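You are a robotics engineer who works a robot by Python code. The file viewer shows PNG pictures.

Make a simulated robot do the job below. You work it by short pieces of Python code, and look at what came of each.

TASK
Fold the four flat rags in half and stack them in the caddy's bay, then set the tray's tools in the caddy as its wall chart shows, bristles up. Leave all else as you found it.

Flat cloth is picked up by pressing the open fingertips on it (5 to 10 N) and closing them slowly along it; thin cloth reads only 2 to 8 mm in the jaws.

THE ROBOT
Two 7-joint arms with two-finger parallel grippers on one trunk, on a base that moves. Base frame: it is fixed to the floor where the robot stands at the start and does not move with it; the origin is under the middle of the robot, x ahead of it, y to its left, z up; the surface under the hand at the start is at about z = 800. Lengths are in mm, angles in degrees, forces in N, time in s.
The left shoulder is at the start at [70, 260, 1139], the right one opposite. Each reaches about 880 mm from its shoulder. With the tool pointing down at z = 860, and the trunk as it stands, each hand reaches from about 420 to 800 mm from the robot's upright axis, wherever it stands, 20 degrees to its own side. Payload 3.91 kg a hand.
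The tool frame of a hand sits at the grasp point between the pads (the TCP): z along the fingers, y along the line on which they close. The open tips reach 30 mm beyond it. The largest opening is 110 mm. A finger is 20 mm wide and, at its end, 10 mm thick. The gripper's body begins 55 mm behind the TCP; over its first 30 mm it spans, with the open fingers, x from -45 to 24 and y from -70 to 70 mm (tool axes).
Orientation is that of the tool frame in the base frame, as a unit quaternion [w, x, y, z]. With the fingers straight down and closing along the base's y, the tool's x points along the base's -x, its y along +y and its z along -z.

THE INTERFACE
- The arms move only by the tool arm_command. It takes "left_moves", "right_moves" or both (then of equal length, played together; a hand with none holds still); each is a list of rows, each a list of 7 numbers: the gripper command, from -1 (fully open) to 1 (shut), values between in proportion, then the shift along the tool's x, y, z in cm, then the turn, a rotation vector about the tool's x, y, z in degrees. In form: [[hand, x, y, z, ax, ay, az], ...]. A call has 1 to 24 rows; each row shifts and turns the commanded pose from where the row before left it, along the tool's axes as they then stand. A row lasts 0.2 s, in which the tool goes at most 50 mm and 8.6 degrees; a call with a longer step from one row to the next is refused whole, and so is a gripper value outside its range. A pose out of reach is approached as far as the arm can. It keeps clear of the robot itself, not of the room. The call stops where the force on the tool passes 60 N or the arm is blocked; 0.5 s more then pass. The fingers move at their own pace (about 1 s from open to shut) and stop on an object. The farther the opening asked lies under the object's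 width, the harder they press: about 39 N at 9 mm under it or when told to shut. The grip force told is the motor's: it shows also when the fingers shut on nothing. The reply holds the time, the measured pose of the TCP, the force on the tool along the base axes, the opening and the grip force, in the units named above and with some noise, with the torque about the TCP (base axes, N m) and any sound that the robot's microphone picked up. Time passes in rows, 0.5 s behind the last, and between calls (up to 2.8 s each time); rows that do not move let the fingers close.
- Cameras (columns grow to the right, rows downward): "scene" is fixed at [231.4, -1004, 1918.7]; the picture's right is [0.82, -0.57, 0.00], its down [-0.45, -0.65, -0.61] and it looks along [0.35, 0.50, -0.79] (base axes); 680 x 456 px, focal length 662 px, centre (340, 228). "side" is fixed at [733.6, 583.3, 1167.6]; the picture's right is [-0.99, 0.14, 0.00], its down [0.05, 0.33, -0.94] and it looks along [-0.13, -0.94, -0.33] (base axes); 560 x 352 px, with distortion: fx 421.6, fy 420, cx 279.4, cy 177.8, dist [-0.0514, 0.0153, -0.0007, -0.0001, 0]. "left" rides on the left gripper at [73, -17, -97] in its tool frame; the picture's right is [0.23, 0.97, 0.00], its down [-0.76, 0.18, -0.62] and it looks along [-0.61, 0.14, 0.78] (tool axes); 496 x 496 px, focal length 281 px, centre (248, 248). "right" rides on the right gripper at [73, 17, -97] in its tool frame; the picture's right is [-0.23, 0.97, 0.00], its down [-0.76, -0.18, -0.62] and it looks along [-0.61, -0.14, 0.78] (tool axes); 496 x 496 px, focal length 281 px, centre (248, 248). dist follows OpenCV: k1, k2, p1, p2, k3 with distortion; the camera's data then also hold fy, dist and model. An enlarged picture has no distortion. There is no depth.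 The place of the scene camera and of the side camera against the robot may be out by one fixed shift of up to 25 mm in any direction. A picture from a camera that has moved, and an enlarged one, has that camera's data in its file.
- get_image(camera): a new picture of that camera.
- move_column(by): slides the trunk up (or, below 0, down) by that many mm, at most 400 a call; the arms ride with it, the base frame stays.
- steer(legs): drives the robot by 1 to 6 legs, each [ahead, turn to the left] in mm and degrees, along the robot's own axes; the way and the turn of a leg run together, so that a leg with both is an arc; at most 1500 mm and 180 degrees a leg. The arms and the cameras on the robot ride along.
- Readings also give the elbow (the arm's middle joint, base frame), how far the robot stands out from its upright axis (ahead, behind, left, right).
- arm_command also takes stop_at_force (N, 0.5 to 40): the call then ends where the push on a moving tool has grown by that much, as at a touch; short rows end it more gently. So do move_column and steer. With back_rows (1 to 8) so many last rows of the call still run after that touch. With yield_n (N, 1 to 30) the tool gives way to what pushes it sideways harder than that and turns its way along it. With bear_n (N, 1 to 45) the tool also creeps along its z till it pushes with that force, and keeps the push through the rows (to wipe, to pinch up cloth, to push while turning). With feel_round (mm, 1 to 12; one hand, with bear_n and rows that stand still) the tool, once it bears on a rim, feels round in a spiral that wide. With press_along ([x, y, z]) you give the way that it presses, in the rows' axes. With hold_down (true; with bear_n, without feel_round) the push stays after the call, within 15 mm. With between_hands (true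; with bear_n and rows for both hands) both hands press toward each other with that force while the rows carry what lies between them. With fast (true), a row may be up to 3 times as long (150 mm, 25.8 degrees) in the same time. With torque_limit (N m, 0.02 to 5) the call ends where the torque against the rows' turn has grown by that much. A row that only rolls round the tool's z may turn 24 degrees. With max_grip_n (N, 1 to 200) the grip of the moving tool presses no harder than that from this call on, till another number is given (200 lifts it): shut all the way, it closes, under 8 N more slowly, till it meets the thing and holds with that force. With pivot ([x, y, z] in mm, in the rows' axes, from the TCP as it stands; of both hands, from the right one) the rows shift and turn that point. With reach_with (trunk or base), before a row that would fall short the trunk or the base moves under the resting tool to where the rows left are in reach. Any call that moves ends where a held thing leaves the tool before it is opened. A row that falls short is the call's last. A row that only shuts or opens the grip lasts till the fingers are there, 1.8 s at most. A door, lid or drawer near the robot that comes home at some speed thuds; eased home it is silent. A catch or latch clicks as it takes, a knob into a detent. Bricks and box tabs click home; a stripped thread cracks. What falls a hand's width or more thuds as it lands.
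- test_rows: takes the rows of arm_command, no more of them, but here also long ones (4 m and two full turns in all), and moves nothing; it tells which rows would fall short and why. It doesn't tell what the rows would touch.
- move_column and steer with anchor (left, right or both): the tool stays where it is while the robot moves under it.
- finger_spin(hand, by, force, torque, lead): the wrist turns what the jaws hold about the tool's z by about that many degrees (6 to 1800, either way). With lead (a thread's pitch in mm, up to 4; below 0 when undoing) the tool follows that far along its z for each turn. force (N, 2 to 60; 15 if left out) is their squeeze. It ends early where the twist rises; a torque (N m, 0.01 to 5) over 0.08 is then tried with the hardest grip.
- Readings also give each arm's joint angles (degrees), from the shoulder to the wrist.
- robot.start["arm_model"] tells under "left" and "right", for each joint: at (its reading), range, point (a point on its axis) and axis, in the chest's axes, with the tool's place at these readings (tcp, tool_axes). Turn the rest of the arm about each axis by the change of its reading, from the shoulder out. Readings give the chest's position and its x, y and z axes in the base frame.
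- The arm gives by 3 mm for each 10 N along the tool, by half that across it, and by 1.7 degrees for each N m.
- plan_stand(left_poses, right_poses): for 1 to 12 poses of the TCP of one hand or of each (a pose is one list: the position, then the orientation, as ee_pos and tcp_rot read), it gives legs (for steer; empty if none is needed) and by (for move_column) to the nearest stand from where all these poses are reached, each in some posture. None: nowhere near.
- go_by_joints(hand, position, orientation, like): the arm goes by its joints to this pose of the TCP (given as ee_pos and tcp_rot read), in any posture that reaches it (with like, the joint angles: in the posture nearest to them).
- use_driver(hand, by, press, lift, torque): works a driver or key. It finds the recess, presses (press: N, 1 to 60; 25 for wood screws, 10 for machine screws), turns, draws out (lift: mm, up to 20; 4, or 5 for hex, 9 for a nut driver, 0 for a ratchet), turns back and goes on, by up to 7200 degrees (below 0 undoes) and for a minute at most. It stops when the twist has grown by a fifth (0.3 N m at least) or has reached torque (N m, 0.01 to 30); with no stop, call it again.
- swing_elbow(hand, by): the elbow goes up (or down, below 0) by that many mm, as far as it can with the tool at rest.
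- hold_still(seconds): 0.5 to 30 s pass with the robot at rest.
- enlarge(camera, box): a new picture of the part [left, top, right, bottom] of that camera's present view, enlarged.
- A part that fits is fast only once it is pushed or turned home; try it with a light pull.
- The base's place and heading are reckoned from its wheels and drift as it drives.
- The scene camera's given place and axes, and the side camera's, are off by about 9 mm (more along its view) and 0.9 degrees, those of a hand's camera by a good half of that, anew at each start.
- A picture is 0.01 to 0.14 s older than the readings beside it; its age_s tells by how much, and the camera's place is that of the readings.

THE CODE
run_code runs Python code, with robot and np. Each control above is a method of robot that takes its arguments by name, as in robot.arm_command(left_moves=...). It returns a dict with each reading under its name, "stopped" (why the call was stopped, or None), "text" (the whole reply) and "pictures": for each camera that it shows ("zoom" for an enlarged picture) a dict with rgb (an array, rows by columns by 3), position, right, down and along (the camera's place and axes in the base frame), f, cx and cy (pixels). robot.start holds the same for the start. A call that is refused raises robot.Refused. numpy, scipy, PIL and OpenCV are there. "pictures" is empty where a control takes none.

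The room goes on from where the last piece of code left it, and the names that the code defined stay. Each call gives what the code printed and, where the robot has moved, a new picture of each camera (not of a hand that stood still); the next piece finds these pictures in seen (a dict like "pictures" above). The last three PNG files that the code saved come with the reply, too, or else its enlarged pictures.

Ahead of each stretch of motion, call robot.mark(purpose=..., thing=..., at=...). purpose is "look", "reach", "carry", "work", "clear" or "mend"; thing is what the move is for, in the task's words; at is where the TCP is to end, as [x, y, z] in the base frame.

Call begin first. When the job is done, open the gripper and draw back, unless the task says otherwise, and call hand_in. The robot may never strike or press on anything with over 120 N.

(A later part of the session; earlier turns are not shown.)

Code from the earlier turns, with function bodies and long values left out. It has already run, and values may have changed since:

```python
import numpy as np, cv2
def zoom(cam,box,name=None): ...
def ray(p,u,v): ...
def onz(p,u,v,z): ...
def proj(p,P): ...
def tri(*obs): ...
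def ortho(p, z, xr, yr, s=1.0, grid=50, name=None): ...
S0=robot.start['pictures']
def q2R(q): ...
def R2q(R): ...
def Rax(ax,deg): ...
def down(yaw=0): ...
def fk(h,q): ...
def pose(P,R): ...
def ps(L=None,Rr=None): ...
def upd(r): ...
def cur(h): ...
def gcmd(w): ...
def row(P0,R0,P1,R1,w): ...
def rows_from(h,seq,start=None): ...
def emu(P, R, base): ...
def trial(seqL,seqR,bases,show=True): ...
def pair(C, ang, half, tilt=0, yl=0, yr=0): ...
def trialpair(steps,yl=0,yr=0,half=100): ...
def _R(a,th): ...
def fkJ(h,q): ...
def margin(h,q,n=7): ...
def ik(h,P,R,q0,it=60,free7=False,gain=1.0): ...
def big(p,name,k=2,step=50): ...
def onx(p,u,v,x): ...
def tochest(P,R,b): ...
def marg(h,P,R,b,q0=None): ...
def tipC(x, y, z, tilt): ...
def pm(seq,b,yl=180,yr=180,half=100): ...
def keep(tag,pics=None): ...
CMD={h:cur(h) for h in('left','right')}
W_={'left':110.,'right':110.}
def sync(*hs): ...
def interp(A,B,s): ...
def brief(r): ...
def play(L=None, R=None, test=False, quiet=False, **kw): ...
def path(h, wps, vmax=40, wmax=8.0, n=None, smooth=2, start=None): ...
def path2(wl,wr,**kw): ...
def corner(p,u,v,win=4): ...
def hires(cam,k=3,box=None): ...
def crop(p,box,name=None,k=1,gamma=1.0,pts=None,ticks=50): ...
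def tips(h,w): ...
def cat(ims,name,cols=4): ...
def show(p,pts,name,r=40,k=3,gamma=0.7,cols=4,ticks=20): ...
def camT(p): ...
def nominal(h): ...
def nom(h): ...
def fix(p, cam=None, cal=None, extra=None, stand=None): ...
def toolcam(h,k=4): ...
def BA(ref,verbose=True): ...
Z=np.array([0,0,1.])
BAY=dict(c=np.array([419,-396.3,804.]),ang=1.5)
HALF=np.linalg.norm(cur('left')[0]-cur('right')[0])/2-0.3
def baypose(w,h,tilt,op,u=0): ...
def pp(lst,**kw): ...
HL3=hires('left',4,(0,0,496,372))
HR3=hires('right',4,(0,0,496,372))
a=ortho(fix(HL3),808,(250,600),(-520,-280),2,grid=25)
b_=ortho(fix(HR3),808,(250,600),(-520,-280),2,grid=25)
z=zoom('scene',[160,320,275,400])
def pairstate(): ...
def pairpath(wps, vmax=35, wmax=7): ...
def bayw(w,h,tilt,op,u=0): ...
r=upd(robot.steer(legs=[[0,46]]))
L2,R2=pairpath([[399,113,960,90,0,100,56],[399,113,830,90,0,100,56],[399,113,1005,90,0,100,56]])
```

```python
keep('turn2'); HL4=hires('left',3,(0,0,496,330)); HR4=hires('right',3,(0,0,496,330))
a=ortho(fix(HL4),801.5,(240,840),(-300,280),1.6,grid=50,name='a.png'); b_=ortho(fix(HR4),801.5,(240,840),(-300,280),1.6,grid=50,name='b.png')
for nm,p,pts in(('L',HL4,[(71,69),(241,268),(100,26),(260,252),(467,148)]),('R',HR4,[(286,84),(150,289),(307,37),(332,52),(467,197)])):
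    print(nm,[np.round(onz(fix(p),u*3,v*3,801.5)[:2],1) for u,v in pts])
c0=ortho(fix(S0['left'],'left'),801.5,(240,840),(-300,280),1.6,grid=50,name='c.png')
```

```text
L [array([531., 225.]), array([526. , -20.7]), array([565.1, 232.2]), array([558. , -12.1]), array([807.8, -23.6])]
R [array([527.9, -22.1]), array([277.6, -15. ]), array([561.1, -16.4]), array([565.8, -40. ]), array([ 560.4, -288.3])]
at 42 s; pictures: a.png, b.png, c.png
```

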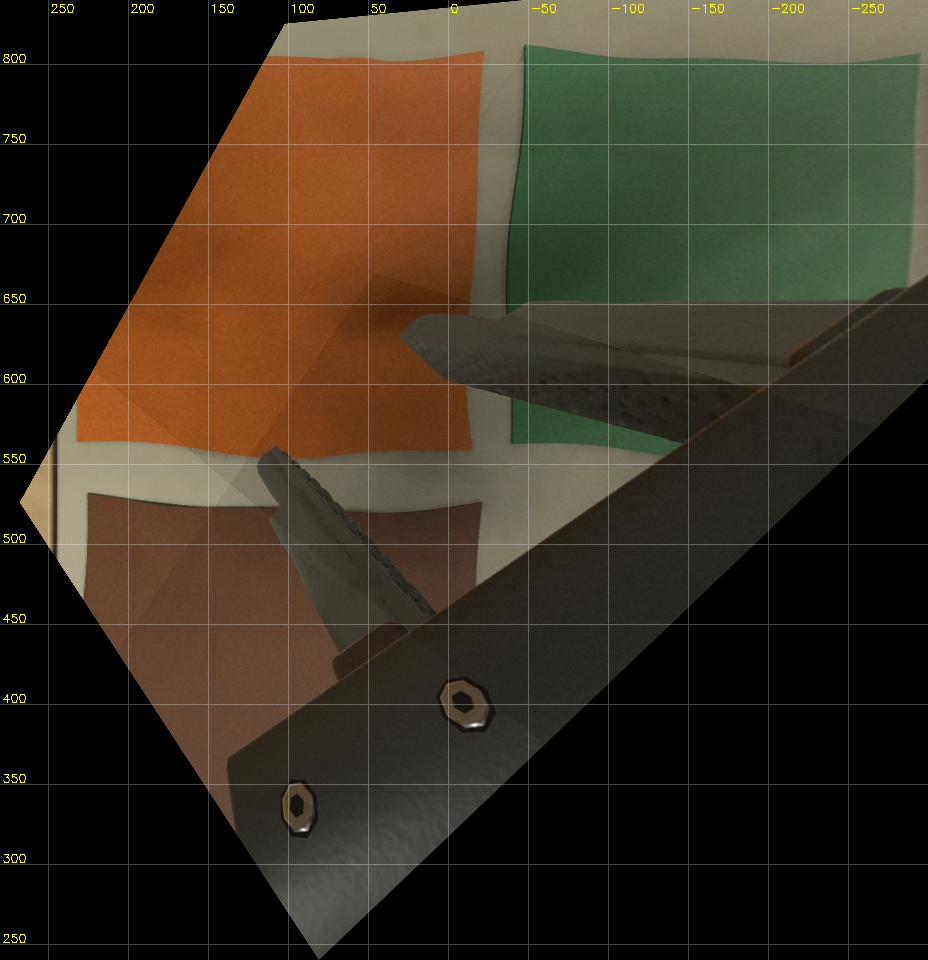

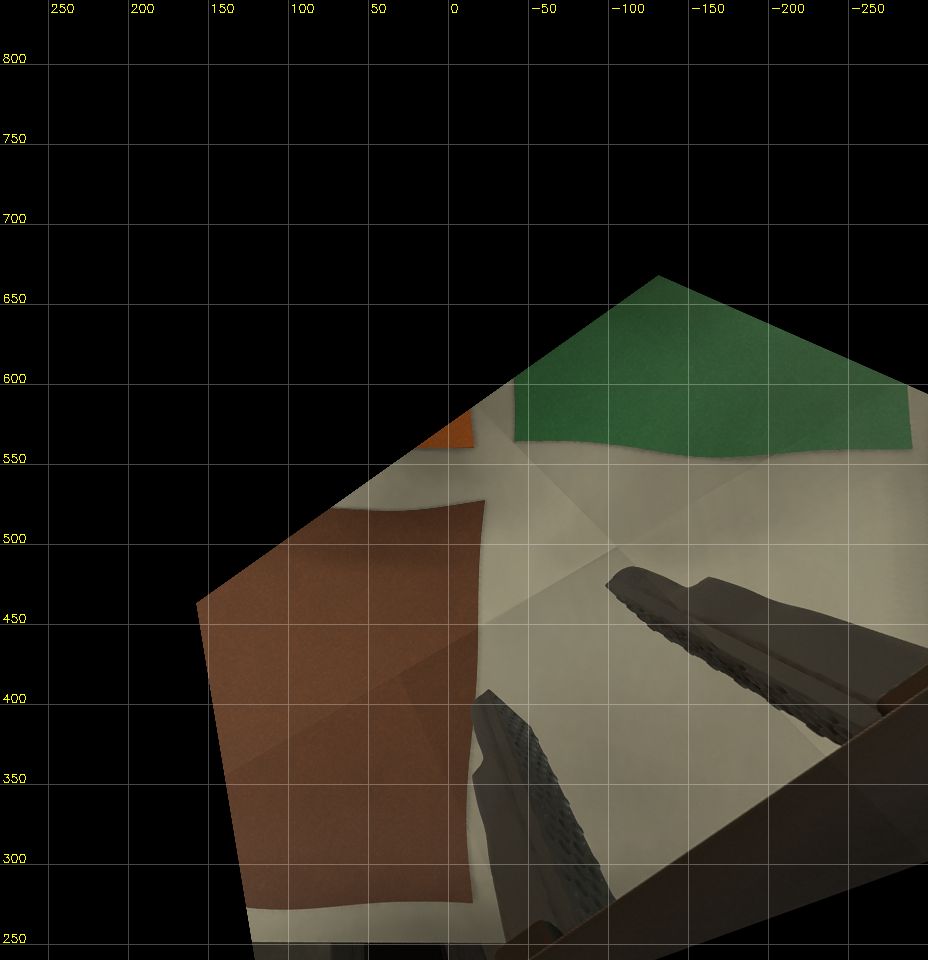

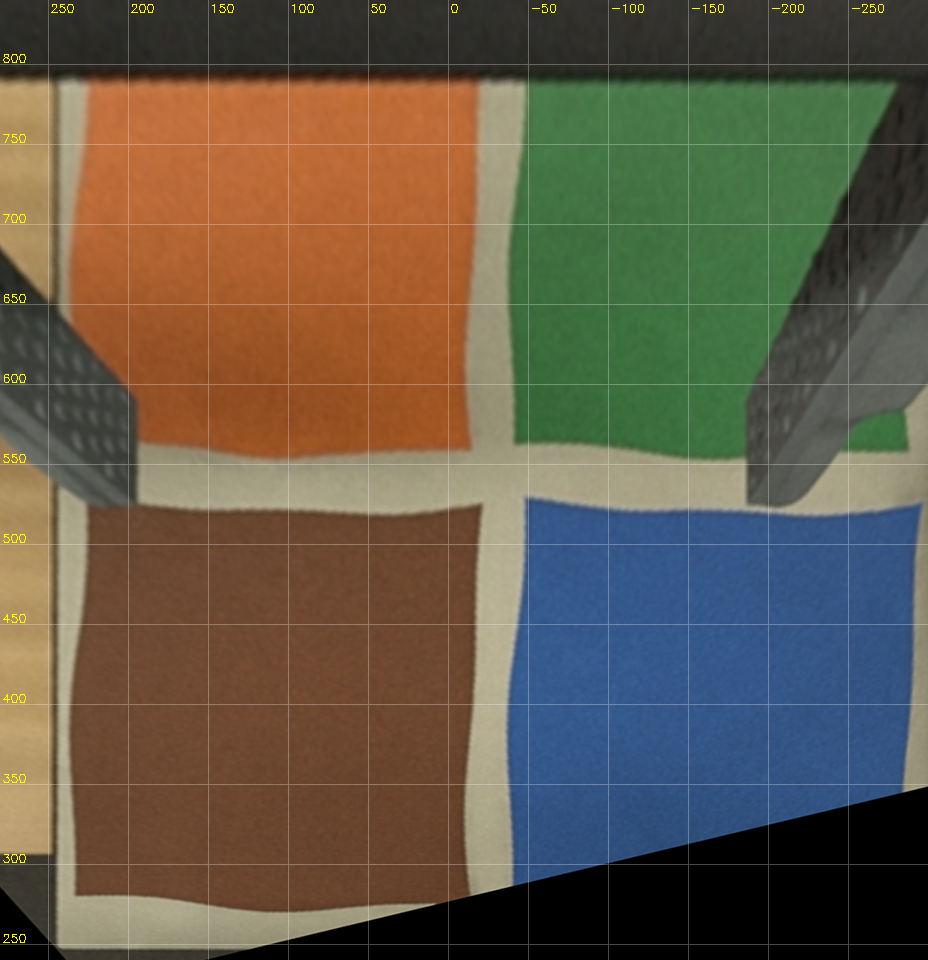

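```python
def pinch(name,c,ang,via=()):
    l,r_=pair([c[0],c[1],832],ang,100,0,180,180)
    robot.mark(purpose='reach',thing=name,at=[float(v) for v in l[0]])
    L,R=pairpath(list(via)+[[c[0],c[1],885,ang,0,100,56],[c[0],c[1],836.5,ang,0,100,56]])
    r=play(L,R)
    if r['stopped']: return r
    robot.mark(purpose='work',thing=name,at=[float(v) for v in l[0]])
    r=play([CMD['left']+(56,)]*5,[CMD['right']+(56,)]*5,bear_n=7)
    if r['stopped'] or min(r['left_contact_force'][2],r['right_contact_force'][2])<4: return r
    ws=[50,44,38,32,26,20,14,0]
    return play([CMD['left']+(w,) for w in ws],[CMD['right']+(w,) for w in ws],bear_n=7)
r=pinch('brown rag',(402.3,108),88.7)
```

```text
t=44.6 stopped=None
left P=[404.0, 208.3, 836.6] F=[0.2, 0.4, 0.2] M=[-0.06, 0.04, 0.0] w=54.6 gf=0.0 q=[104, 17, -120, 119, -61, 0, 88]
right P=[400.0, 8.9, 836.4] F=[-0.4, -0.1, 0.2] M=[0.01, -0.05, 0.01] w=55.4 gf=0.2 q=[106, 3, -120, 119, -57, 1, -56]
left joints allow a turn about the tool's z of: [260.0, -80.0]
right joints allow a turn about the tool's z of: [230.0, -120.0]
robot x, y, heading: [-1.0, 0.0, 9.7]
chest position: [-0.1, 0.2, 1139.8]
t=45.8 stopped=None
left P=[404.2, 208.2, 831.3] F=[0.4, 0.5, 8.4] M=[0.08, 0.15, 0.0] w=54.6 gf=0.0 q=[103, 16, -120, 118, -61, 0, 87]
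right P=[400.0, 8.8, 831.5] F=[0.4, -0.5, 7.4] M=[-0.1, 0.01, 0.0] w=55.4 gf=0.0 q=[106, 3, -121, 119, -57, 0, -56]
left_mean force: [0.26, 0.16, 2.98]
right_mean force: [0.22, -0.18, 2.98]
left joints allow a turn about the tool's z of: [260.0, -80.0]
right joints allow a turn about the tool's z of: [230.0, -120.0]
robot x, y, heading: [-1.0, 0.0, 9.7]
chest position: [-0.9, -0.1, 1140.0]
t=54.0 stopped=None
left P=[403.7, 207.3, 831.3] F=[-1.1, -1.2, 7.9] M=[0.03, 0.06, 0.02] w=4.4 gf=4.4 q=[103, 17, -120, 118, -61, -1, 87]
right P=[399.1, 8.5, 831.6] F=[-0.9, 0.9, 4.8] M=[0.0, 0.0, -0.01] w=2.3 gf=38.7 q=[105, 3, -120, 119, -57, 0, -56]
left_mean force: [-0.68, -0.68, 6.91]
right_mean force: [-0.96, 0.45, 6.94]
left joints allow a turn about the tool's z of: [260.0, -80.0]
right joints allow a turn about the tool's z of: [230.0, -120.0]
robot x, y, heading: [-1.1, 0.0, 9.7]
chest position: [-1.2, -0.2, 1139.8]
at 54 s; pictures: scene, right, left, side
```

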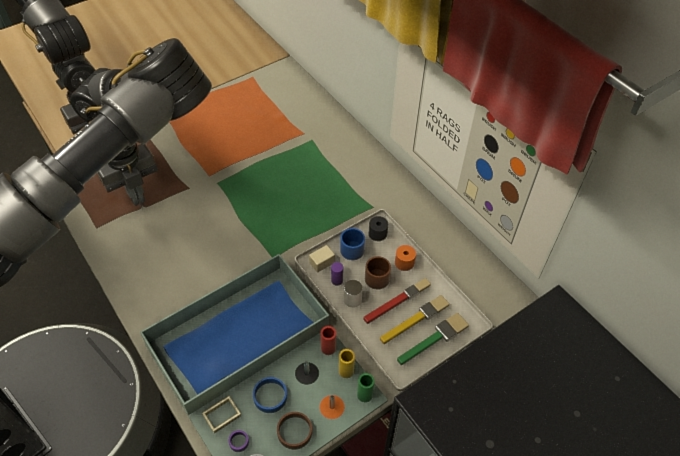

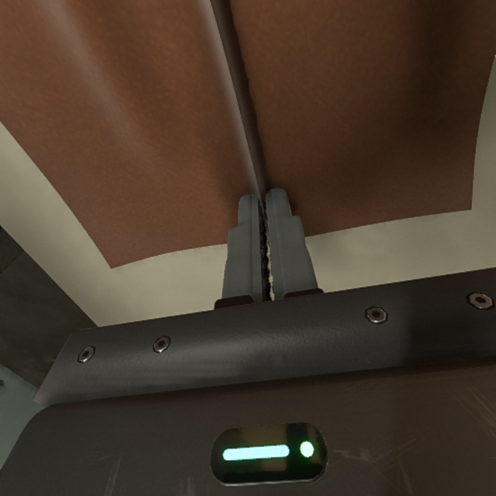

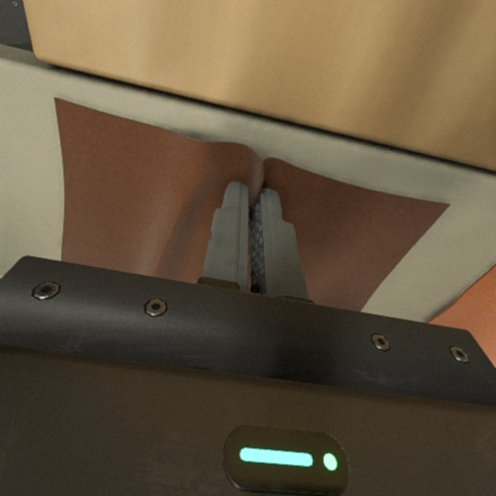

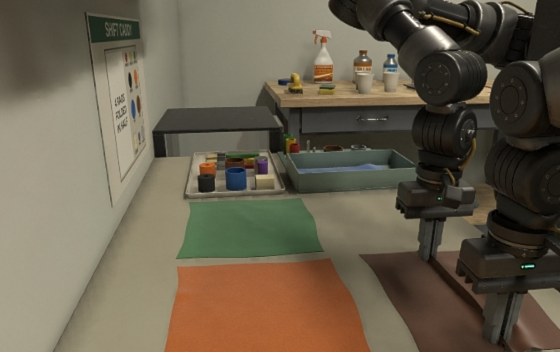

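```python
def lift(name,z=1010):
    s=pairstate(); s[6]=0
    t=s.copy(); t[2]=z
    robot.mark(purpose='work',thing=name,at=[float(v) for v in CMD['left'][0][:2]]+[z])
    dl=[(CMD[h][0]+Z*(z-s[2]),CMD[h][1],0) for h in('left','right')]
    L,R=path2([dl[0]],[dl[1]],vmax=22)
    r=play(L,R); sync(); return r
r=play([CMD['left']+(0,)],[CMD['right']+(0,)])
if min(r['left_gripper_force'],r['right_gripper_force'])>25: r=lift('brown rag',1012)
```

```text
t=54.3 stopped=None
left P=[403.7, 207.3, 831.3] F=[-1.2, -1.2, 7.1] M=[0.01, 0.04, 0.02] w=4.4 gf=3.9 q=[103, 17, -120, 118, -61, -1, 87]
right P=[399.2, 8.5, 831.6] F=[-1.1, 0.7, 5.2] M=[0.0, 0.03, 0.0] w=2.3 gf=38.5 q=[105, 3, -120, 119, -57, 0, -56]
left_mean force: [-1.14, -1.24, 7.06]
right_mean force: [-1.22, 0.77, 5.28]
left joints allow a turn about the tool's z of: [260.0, -80.0]
right joints allow a turn about the tool's z of: [230.0, -120.0]
robot x, y, heading: [-1.1, 0.0, 9.7]
chest position: [-1.1, -0.1, 1139.7]
at 54 s; pictures: scene, side
```

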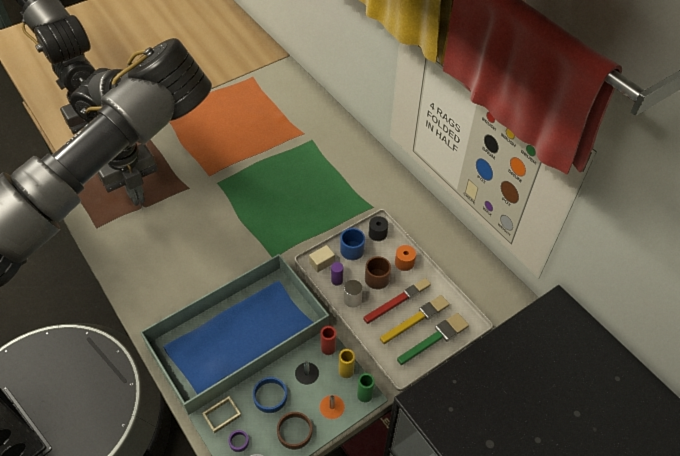

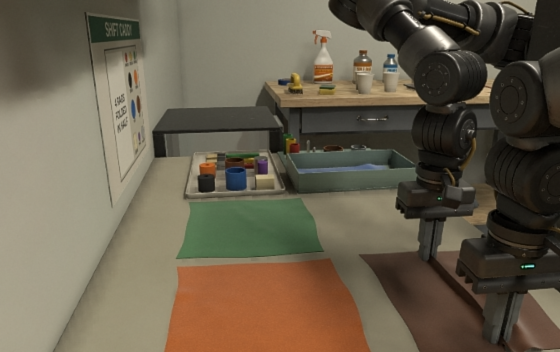

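```python
robot.mark(purpose='mend',thing='brown rag',at=[float(v) for v in CMD['left'][0]])
r=play([CMD['left']+(0,)]*3,None,max_grip_n=200)
print(r['text'])
zoom('left',[170,130,350,280],'a.png');
```

```text
t=55.0 stopped=None
left P=[403.7, 207.3, 831.3] F=[-1.3, -1.1, 7.1] M=[0.0, 0.03, 0.02] w=4.4 gf=4.3 q=[103, 17, -120, 118, -61, -1, 87]
right P=[399.2, 8.5, 831.6] F=[-1.1, 0.7, 5.4] M=[0.01, 0.03, -0.01] w=2.3 gf=38.8 q=[105, 3, -120, 119, -57, 0, -56]
left_mean force: [-1.17, -1.23, 6.93]
right_mean force: [-1.19, 0.77, 5.23]
left joints allow a turn about the tool's z of: [260.0, -80.0]
robot x, y, heading: [-1.1, 0.0, 9.7]
chest position: [-1.1, -0.1, 1139.8]
time: 55.0
left_ee_pos: [403.7, 207.3, 831.3]
left_tcp_rot: [0.003, 0.715, 0.699, -0.001]
left_contact_force: [-1.3, -1.1, 7.1]
left_mean force: [-1.17, -1.23, 6.93]
left_moment: [0.0, 0.03, 0.02]
left_grip_width: 4.4
left_gripper_force: 4.3
left_joint angles: [103.2, 16.6, -119.6, 118.3, -61.2, -0.6, 87.1]
left_elbow: [369.0, 412.0, 1210.0]
right_ee_pos: [399.2, 8.5, 831.6]
right_tcp_rot: [0.001, 0.716, 0.698, 0.002]
right_contact_force: [-1.1, 0.7, 5.4]
right_mean force: [-1.19, 0.77, 5.23]
right_moment: [0.01, 0.03, -0.01]
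right_grip_width: 2.3
right_gripper_force: 38.8
right_joint angles: [105.4, 2.8, -120.4, 119.2, -57.0, -0.2, -56.5]
right_elbow: [476.0, -173.0, 1225.0]
left joints allow a turn about the tool's z of: [260.0, -80.0]
trunk travel left (down, up): [-649.0, 291.0]
robot x, y, heading: [-1.1, 0.0, 9.7]
stands out: [510.0, 280.0, 420.0, 330.0]
chest position: [-1.1, -0.1, 1139.8]
chest axes: [[0.9851, 0.1718, 0.001], [-0.1718, 0.9851, 0.0001], [-0.001, -0.0002, 1.0]]
at 55 s; pictures: scene, side, a.png
```

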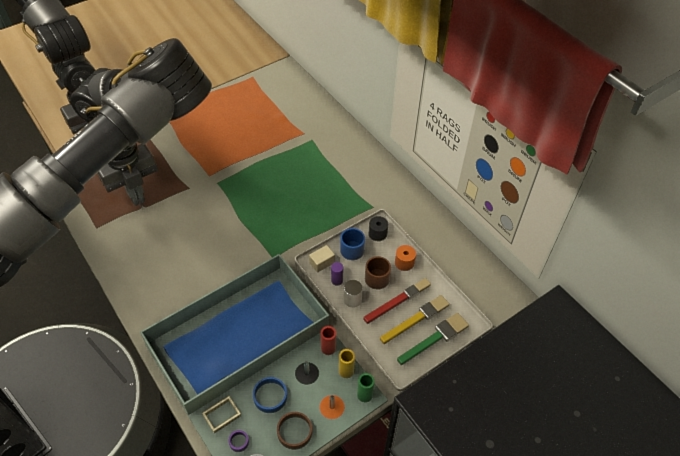

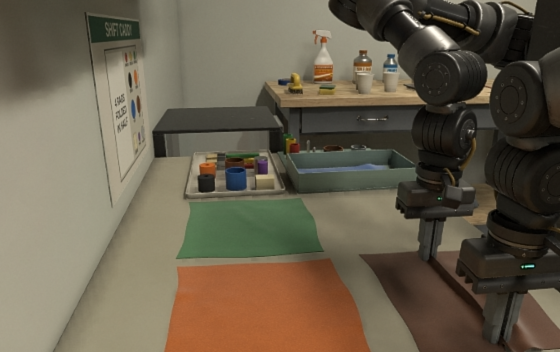

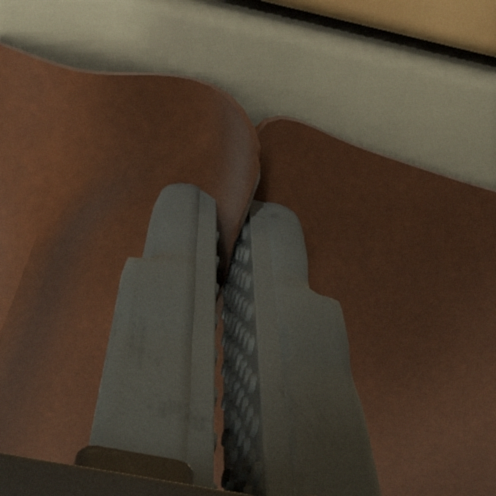

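```python
r=play([CMD['left']+(w,) for w in (10,0,0,0)],None)
```

```text
t=66.2 stopped=None
left P=[404.0, 207.2, 831.6] F=[0.9, -1.0, 2.2] M=[-0.06, 0.01, 0.01] w=2.7 gf=14.8 q=[103, 17, -120, 118, -61, -1, 87]
right P=[399.3, 8.6, 831.5] F=[-1.7, 0.7, 5.9] M=[-0.03, 0.03, -0.02] w=2.3 gf=39.0 q=[105, 3, -120, 119, -57, 0, -56]
left_mean force: [0.54, -0.61, 2.18]
right_mean force: [-1.71, 0.53, 5.87]
left joints allow a turn about the tool's z of: [260.0, -80.0]
robot x, y, heading: [-1.1, 0.0, 9.7]
chest position: [-0.7, -0.0, 1139.8]
at 66 s; pictures: scene, side
```

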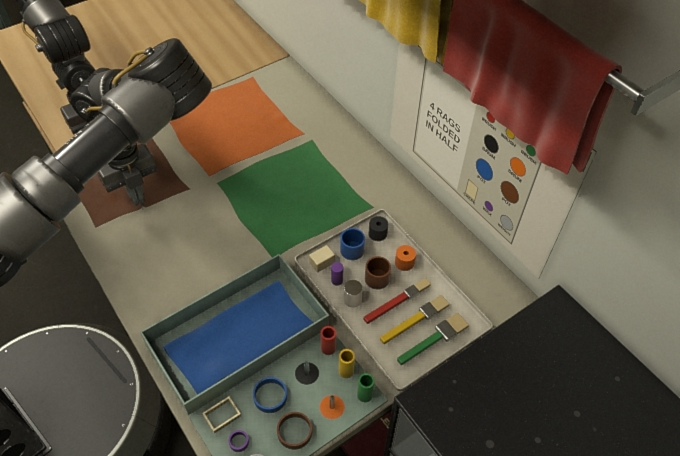

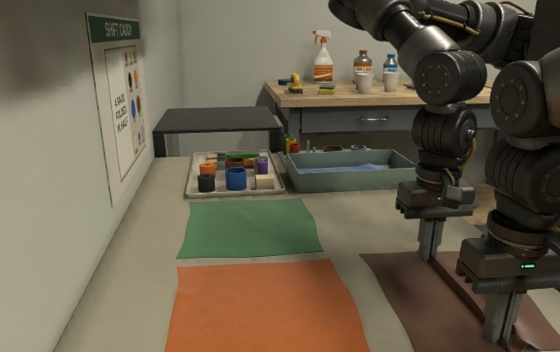

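```python
r=lift('brown rag',1014)
zoom('side',[330,100,560,300],'a.png');
```

```text
t=68.7 stopped=None
left P=[404.9, 207.2, 1010.5] F=[0.1, -0.6, -0.3] M=[-0.08, 0.01, -0.01] w=2.7 gf=14.7 q=[124, 20, -108, 121, -68, 24, 89]
right P=[400.4, 9.0, 1012.0] F=[-0.3, 0.8, -0.3] M=[0.03, -0.04, 0.0] w=2.3 gf=38.8 q=[127, 9, -107, 122, -62, 25, -55]
left joints allow a turn about the tool's z of: [260.0, -80.0]
right joints allow a turn about the tool's z of: [220.0, -120.0]
robot x, y, heading: [-1.1, 0.0, 9.7]
chest position: [0.2, 0.2, 1140.3]
at 69 s; pictures: scene, right, left, side, a.png
```

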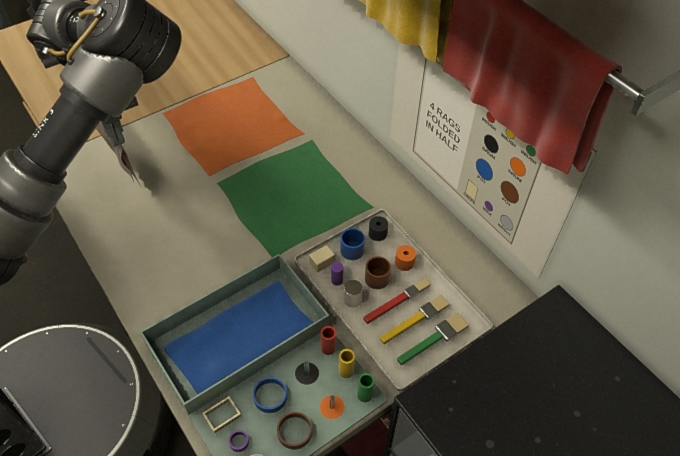

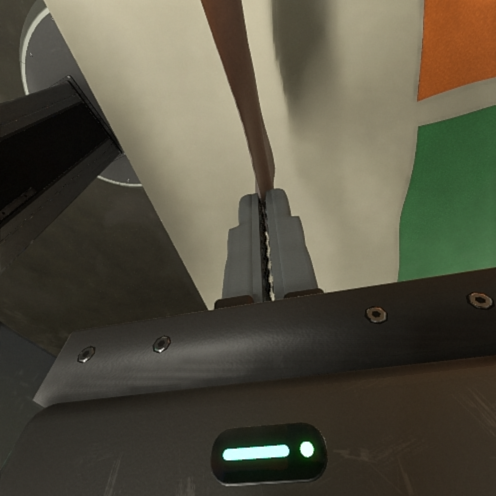

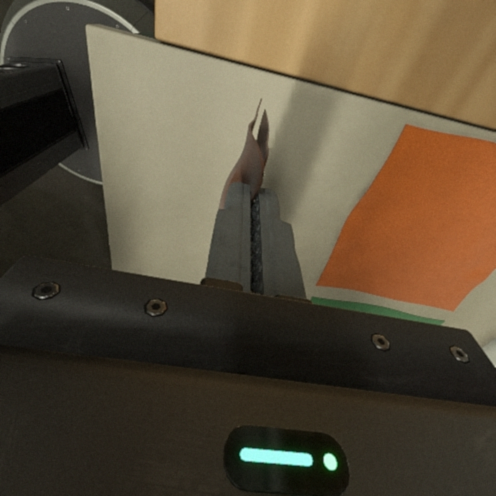

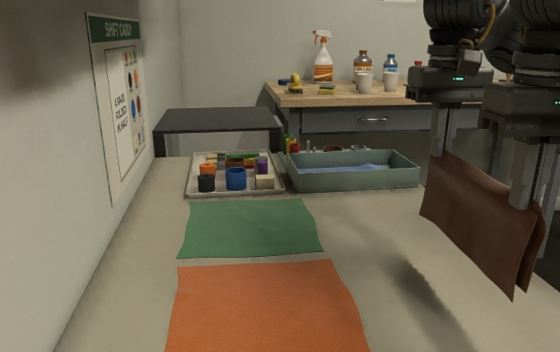

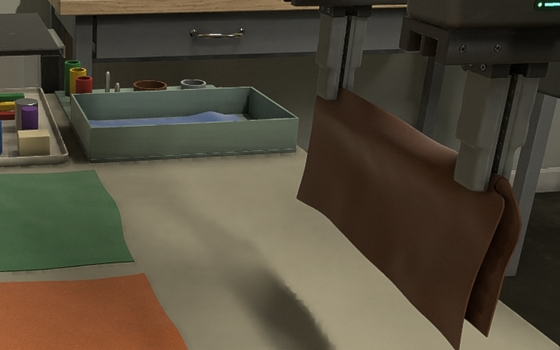

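```python
keep('lift2')
z1=zoom('side',[440,150,560,310]); z2=zoom('left',[190,85,320,215]); z3=zoom('right',[170,0,330,200]); z4=zoom('scene',[90,110,180,200])
cat([(255*(z['rgb']/255.)**.6).astype(np.uint8) for z in(z1,z2,z3,z4)],'a.png',2)
print({k:v for k,v in z1.items() if k!='rgb'})
```

```text
{'position': array([ 733.6,  583.2, 1167.6]), 'right': array([-0.9901,  0.1404,  0.    ]), 'down': array([ 0.0462,  0.3255, -0.9444]), 'along': array([-0.1326, -0.9351, -0.3287]), 'f': 896.4, 'cx': -66.8, 'cy': 60.3, 'age_s': 0.05}
at 70 s; pictures: a.png
```

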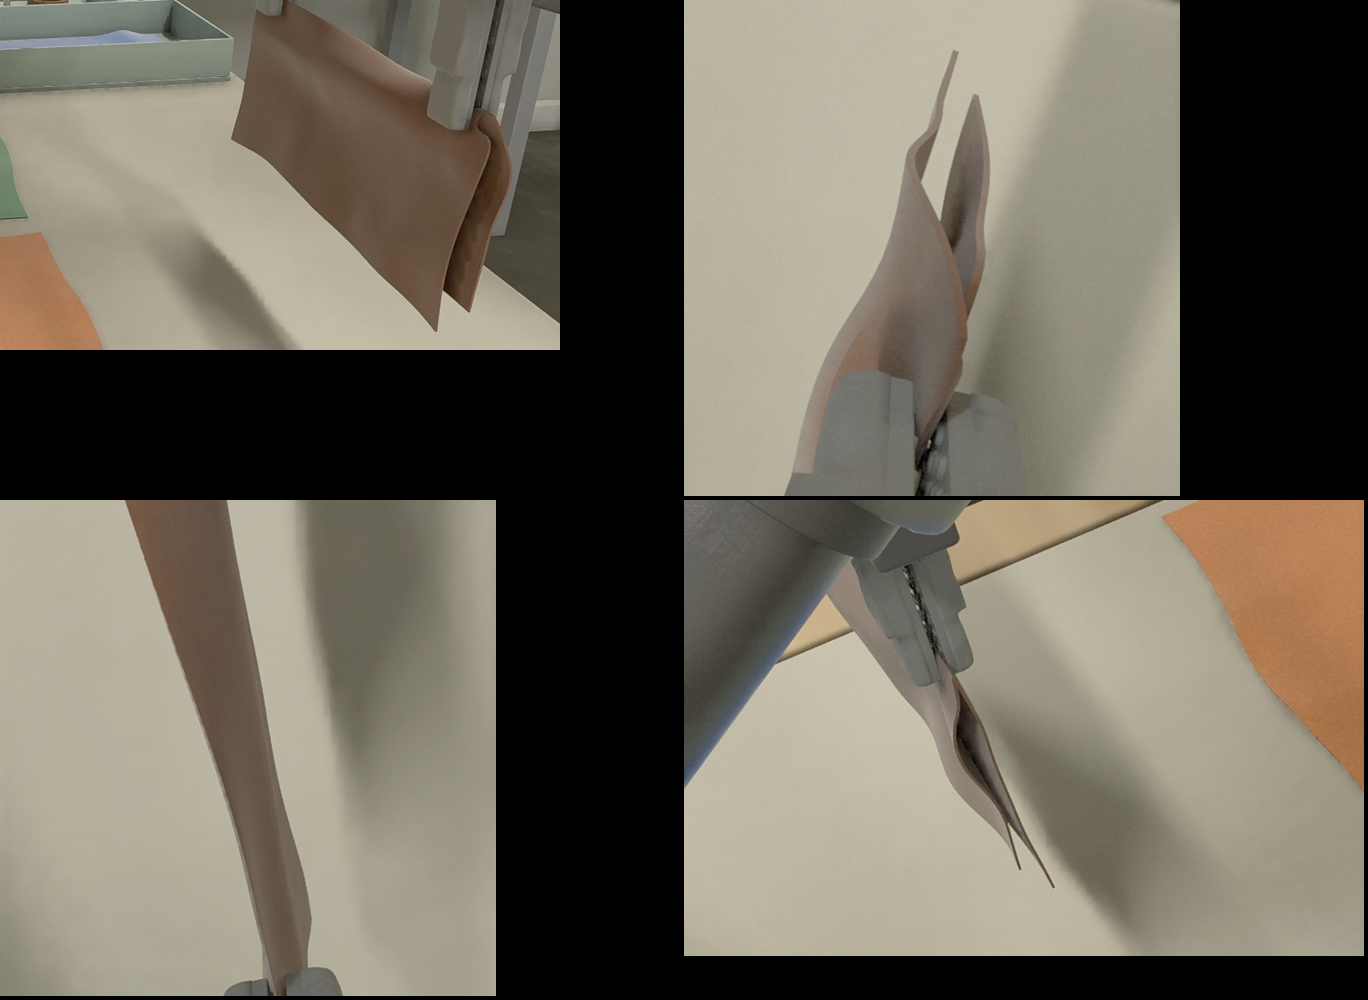

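```python
robot.mark(purpose='carry',thing='brown rag',at=[431,-145,1011])
r=upd(robot.steer(legs=[[0,-47]])); brief(r); sync()
HL5=hires('left',3,(0,0,496,330)); HR5=hires('right',3,(0,0,496,330))
def bayview(ps,name='a.png',z=849):
    cat([(255*(ortho(fix(p),z,(240,600),(-520,-270),2,grid=25)/255.)**.7).astype(np.uint8) for p in ps],name,len(ps))
bayview([HL5,HL3]); bayview([HR5,HR3],'b.png')
```

```text
t=72.7 stopped=None
left P=[428.3, -153.0, 1010.1] F=[0.0, -0.3, -0.1] M=[-0.04, 0.09, 0.01] w=2.5 gf=13.7 q=[125, 20, -109, 121, -67, 25, 88]
right P=[281.0, -285.6, 1011.8] F=[0.1, 0.5, -0.2] M=[0.01, -0.06, 0.04] w=2.3 gf=39.3 q=[127, 9, -107, 122, -62, 25, -55]
robot x, y, heading: [0.3, -3.4, -37.0]
chest position: [0.5, 0.5, 1139.4]
at 74 s; pictures: scene, right, left, side, a.png, b.png
```

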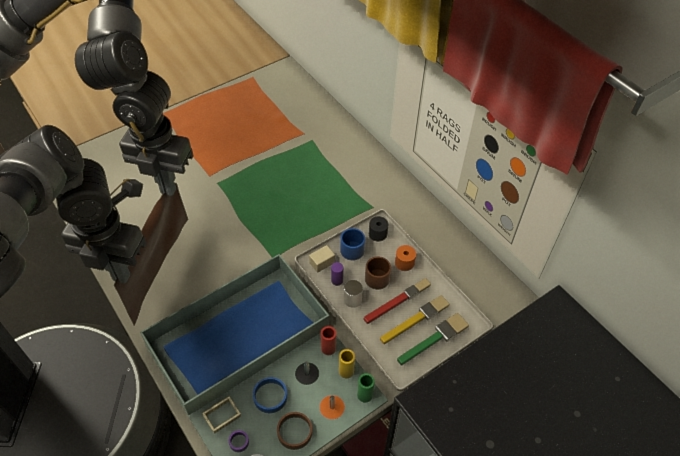

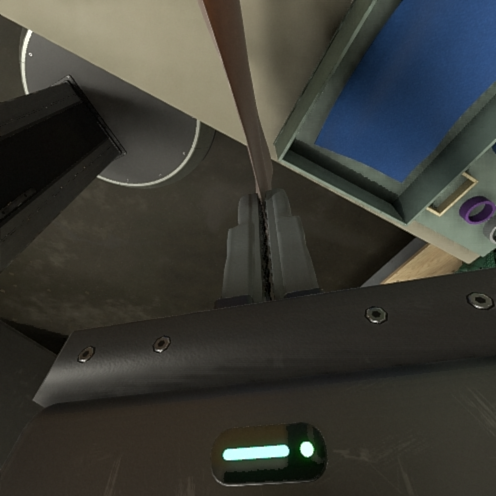

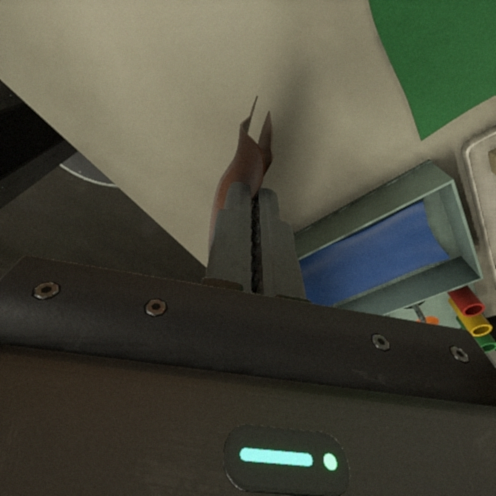

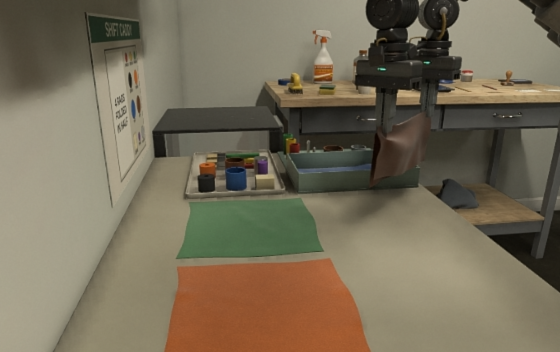

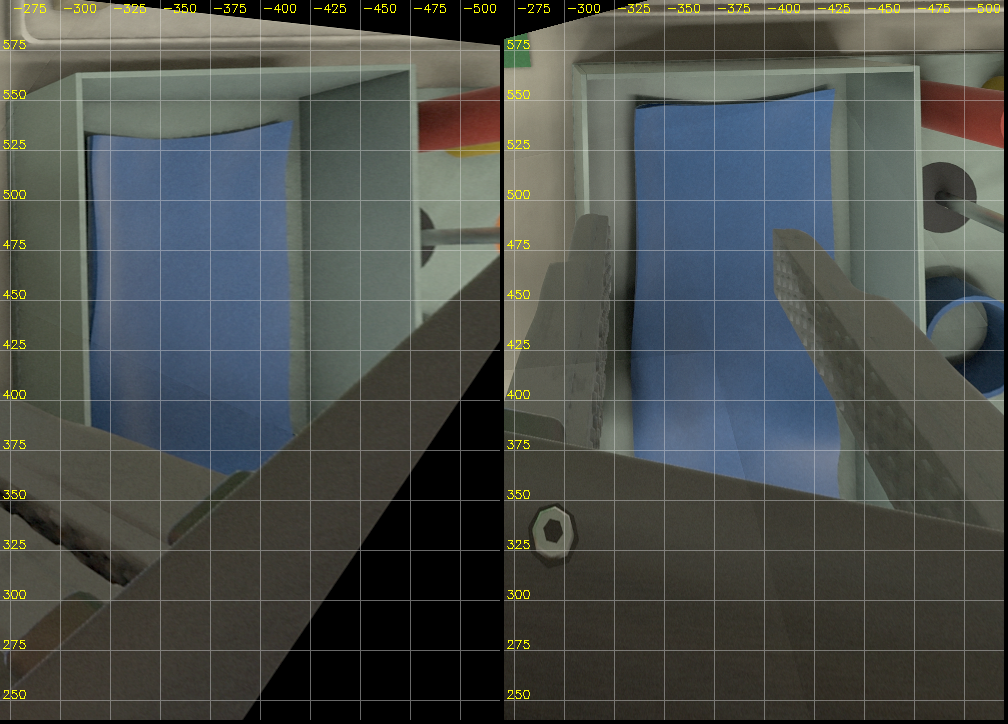

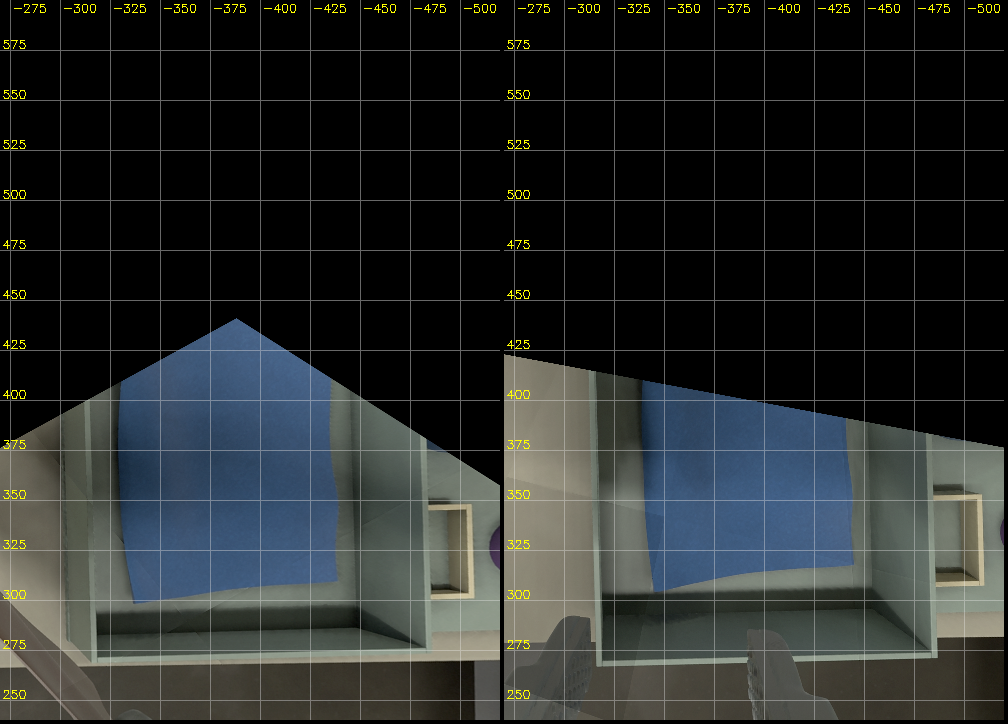

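```python
keep('turn3')
z1=zoom('side',[340,95,460,195]); z2=zoom('left',[190,85,320,215]); z4=zoom('scene',[90,180,210,330])
cat([(255*(z['rgb']/255.)**.6).astype(np.uint8) for z in(z1,z2,z4)],'a.png',2)
```

```text
at 74 s; pictures: a.png
```

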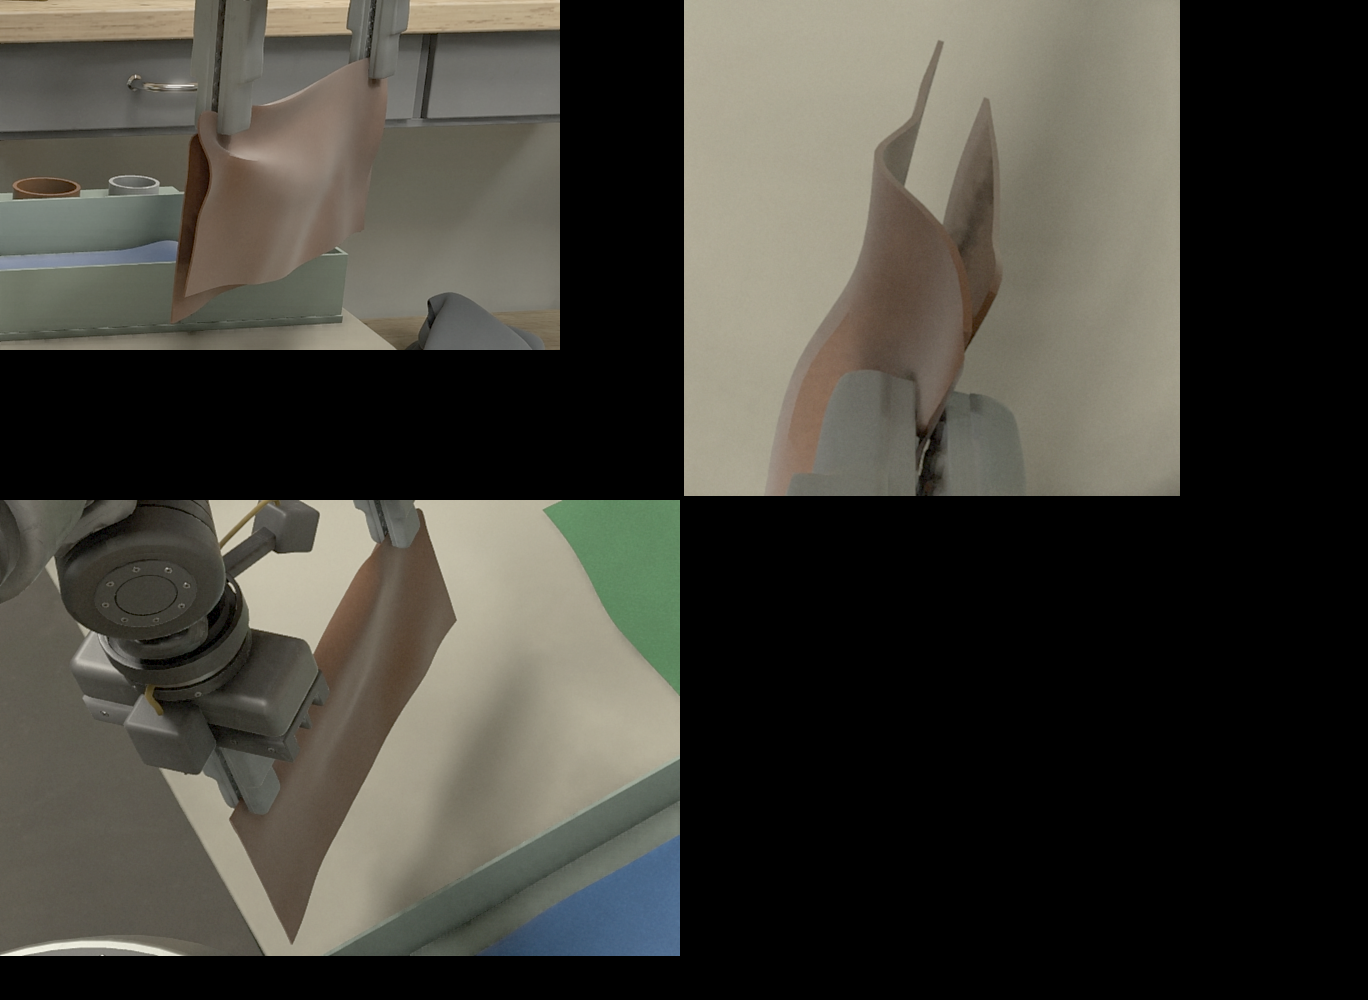

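```python
HALF=pairstate()[5]; print(pairstate())
BAY=dict(c=np.array([419.5,-396,809.]),ang=1.6)
A=[bayw(40,168,12,0),bayw(-48,144,20,0),bayw(-65,121,20,0)]
B=[bayw(-54,107,20,0),bayw(-31,87,20,0),bayw(3,54,21,0),bayw(38,15,22,0)]
L,R=pairpath(A+B,vmax=26); r=play(L,R,test=True)
if 'every row' in r['text']:
    robot.mark(purpose='carry',thing='brown rag',at=[float(v) for v in L[-1][0]])
    L,R=pairpath(A,vmax=26); r=play(L,R)
```

```text
[ 3.54650000e+02 -2.19300000e+02  1.01095000e+03  4.19936589e+01
 -6.21008145e-02  9.90996216e+01  0.00000000e+00]
TEST 20 every row is in reach
t=77.1 stopped=None
left P=[520.2, -448.3, 958.0] F=[-1.0, -0.2, 0.4] M=[0.04, 0.11, -0.02] w=2.5 gf=13.7 q=[107, -10, -123, 50, -49, 31, 22]
right P=[321.8, -454.5, 958.0] F=[1.6, 0.4, 0.2] M=[0.03, 0.0, 0.03] w=2.3 gf=38.9 q=[121, 9, -124, 108, -71, 10, -37]
left joints allow a turn about the tool's z of: [210.0, -200.0]
right joints allow a turn about the tool's z of: [210.0, -140.0]
robot x, y, heading: [0.3, -3.4, -37.0]
chest position: [-0.1, -0.1, 1139.3]
at 77 s; pictures: scene, right, left, side
```

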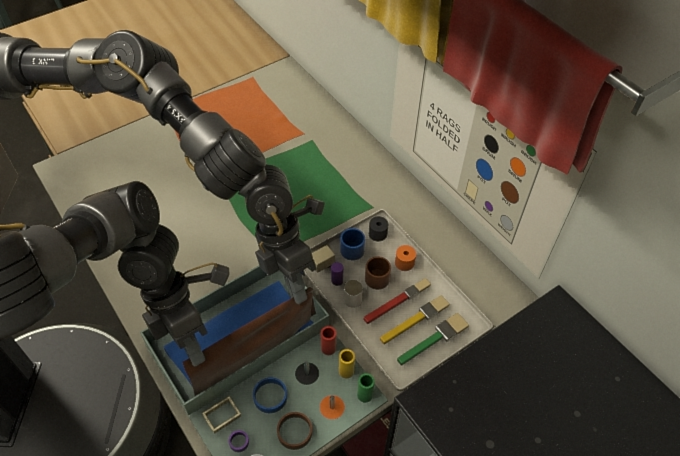

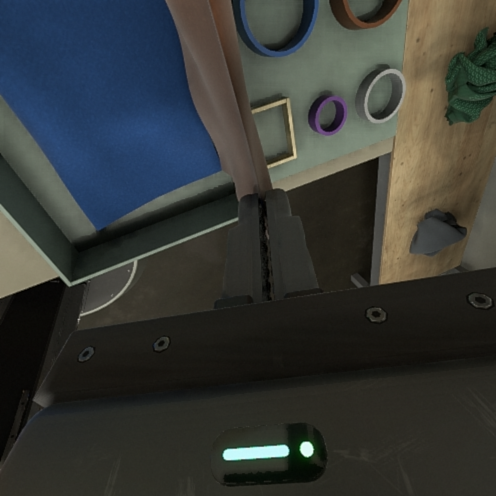

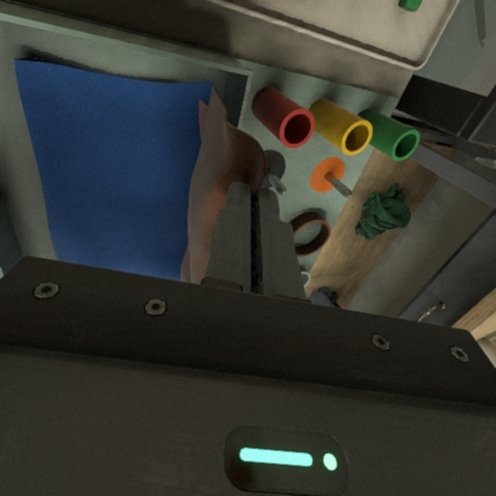

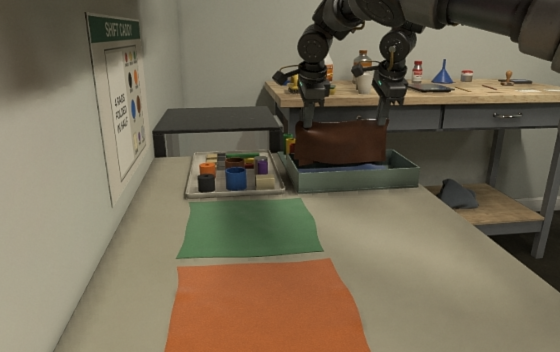

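```python
keep('hang2')
L,R=pairpath(B,vmax=14); r=play(L,R)
z1=zoom('scene',[130,245,340,425]); z2=zoom('left',[200,100,440,340]); z3=zoom('right',[200,0,460,260])
cat([(255*(z['rgb']/255.)**.6).astype(np.uint8) for z in(z2,z3,z1)],'a.png',2)
```

```text
t=80.3 stopped=None
left P=[517.3, -344.2, 851.9] F=[-0.8, -0.7, 1.1] M=[0.05, 0.14, -0.03] w=2.5 gf=14.2 q=[101, 9, -122, 84, -42, 5, 27]
right P=[319.3, -349.6, 851.7] F=[2.1, 0.4, 0.3] M=[0.02, 0.04, 0.01] w=2.3 gf=38.6 q=[109, -6, -124, 110, -71, 0, -17]
left joints allow a turn about the tool's z of: [210.0, -170.0]
right joints allow a turn about the tool's z of: [190.0, -160.0]
robot x, y, heading: [0.3, -3.4, -37.0]
chest position: [-0.0, -0.1, 1139.3]
at 80 s; pictures: scene, right, left, side, a.png
```

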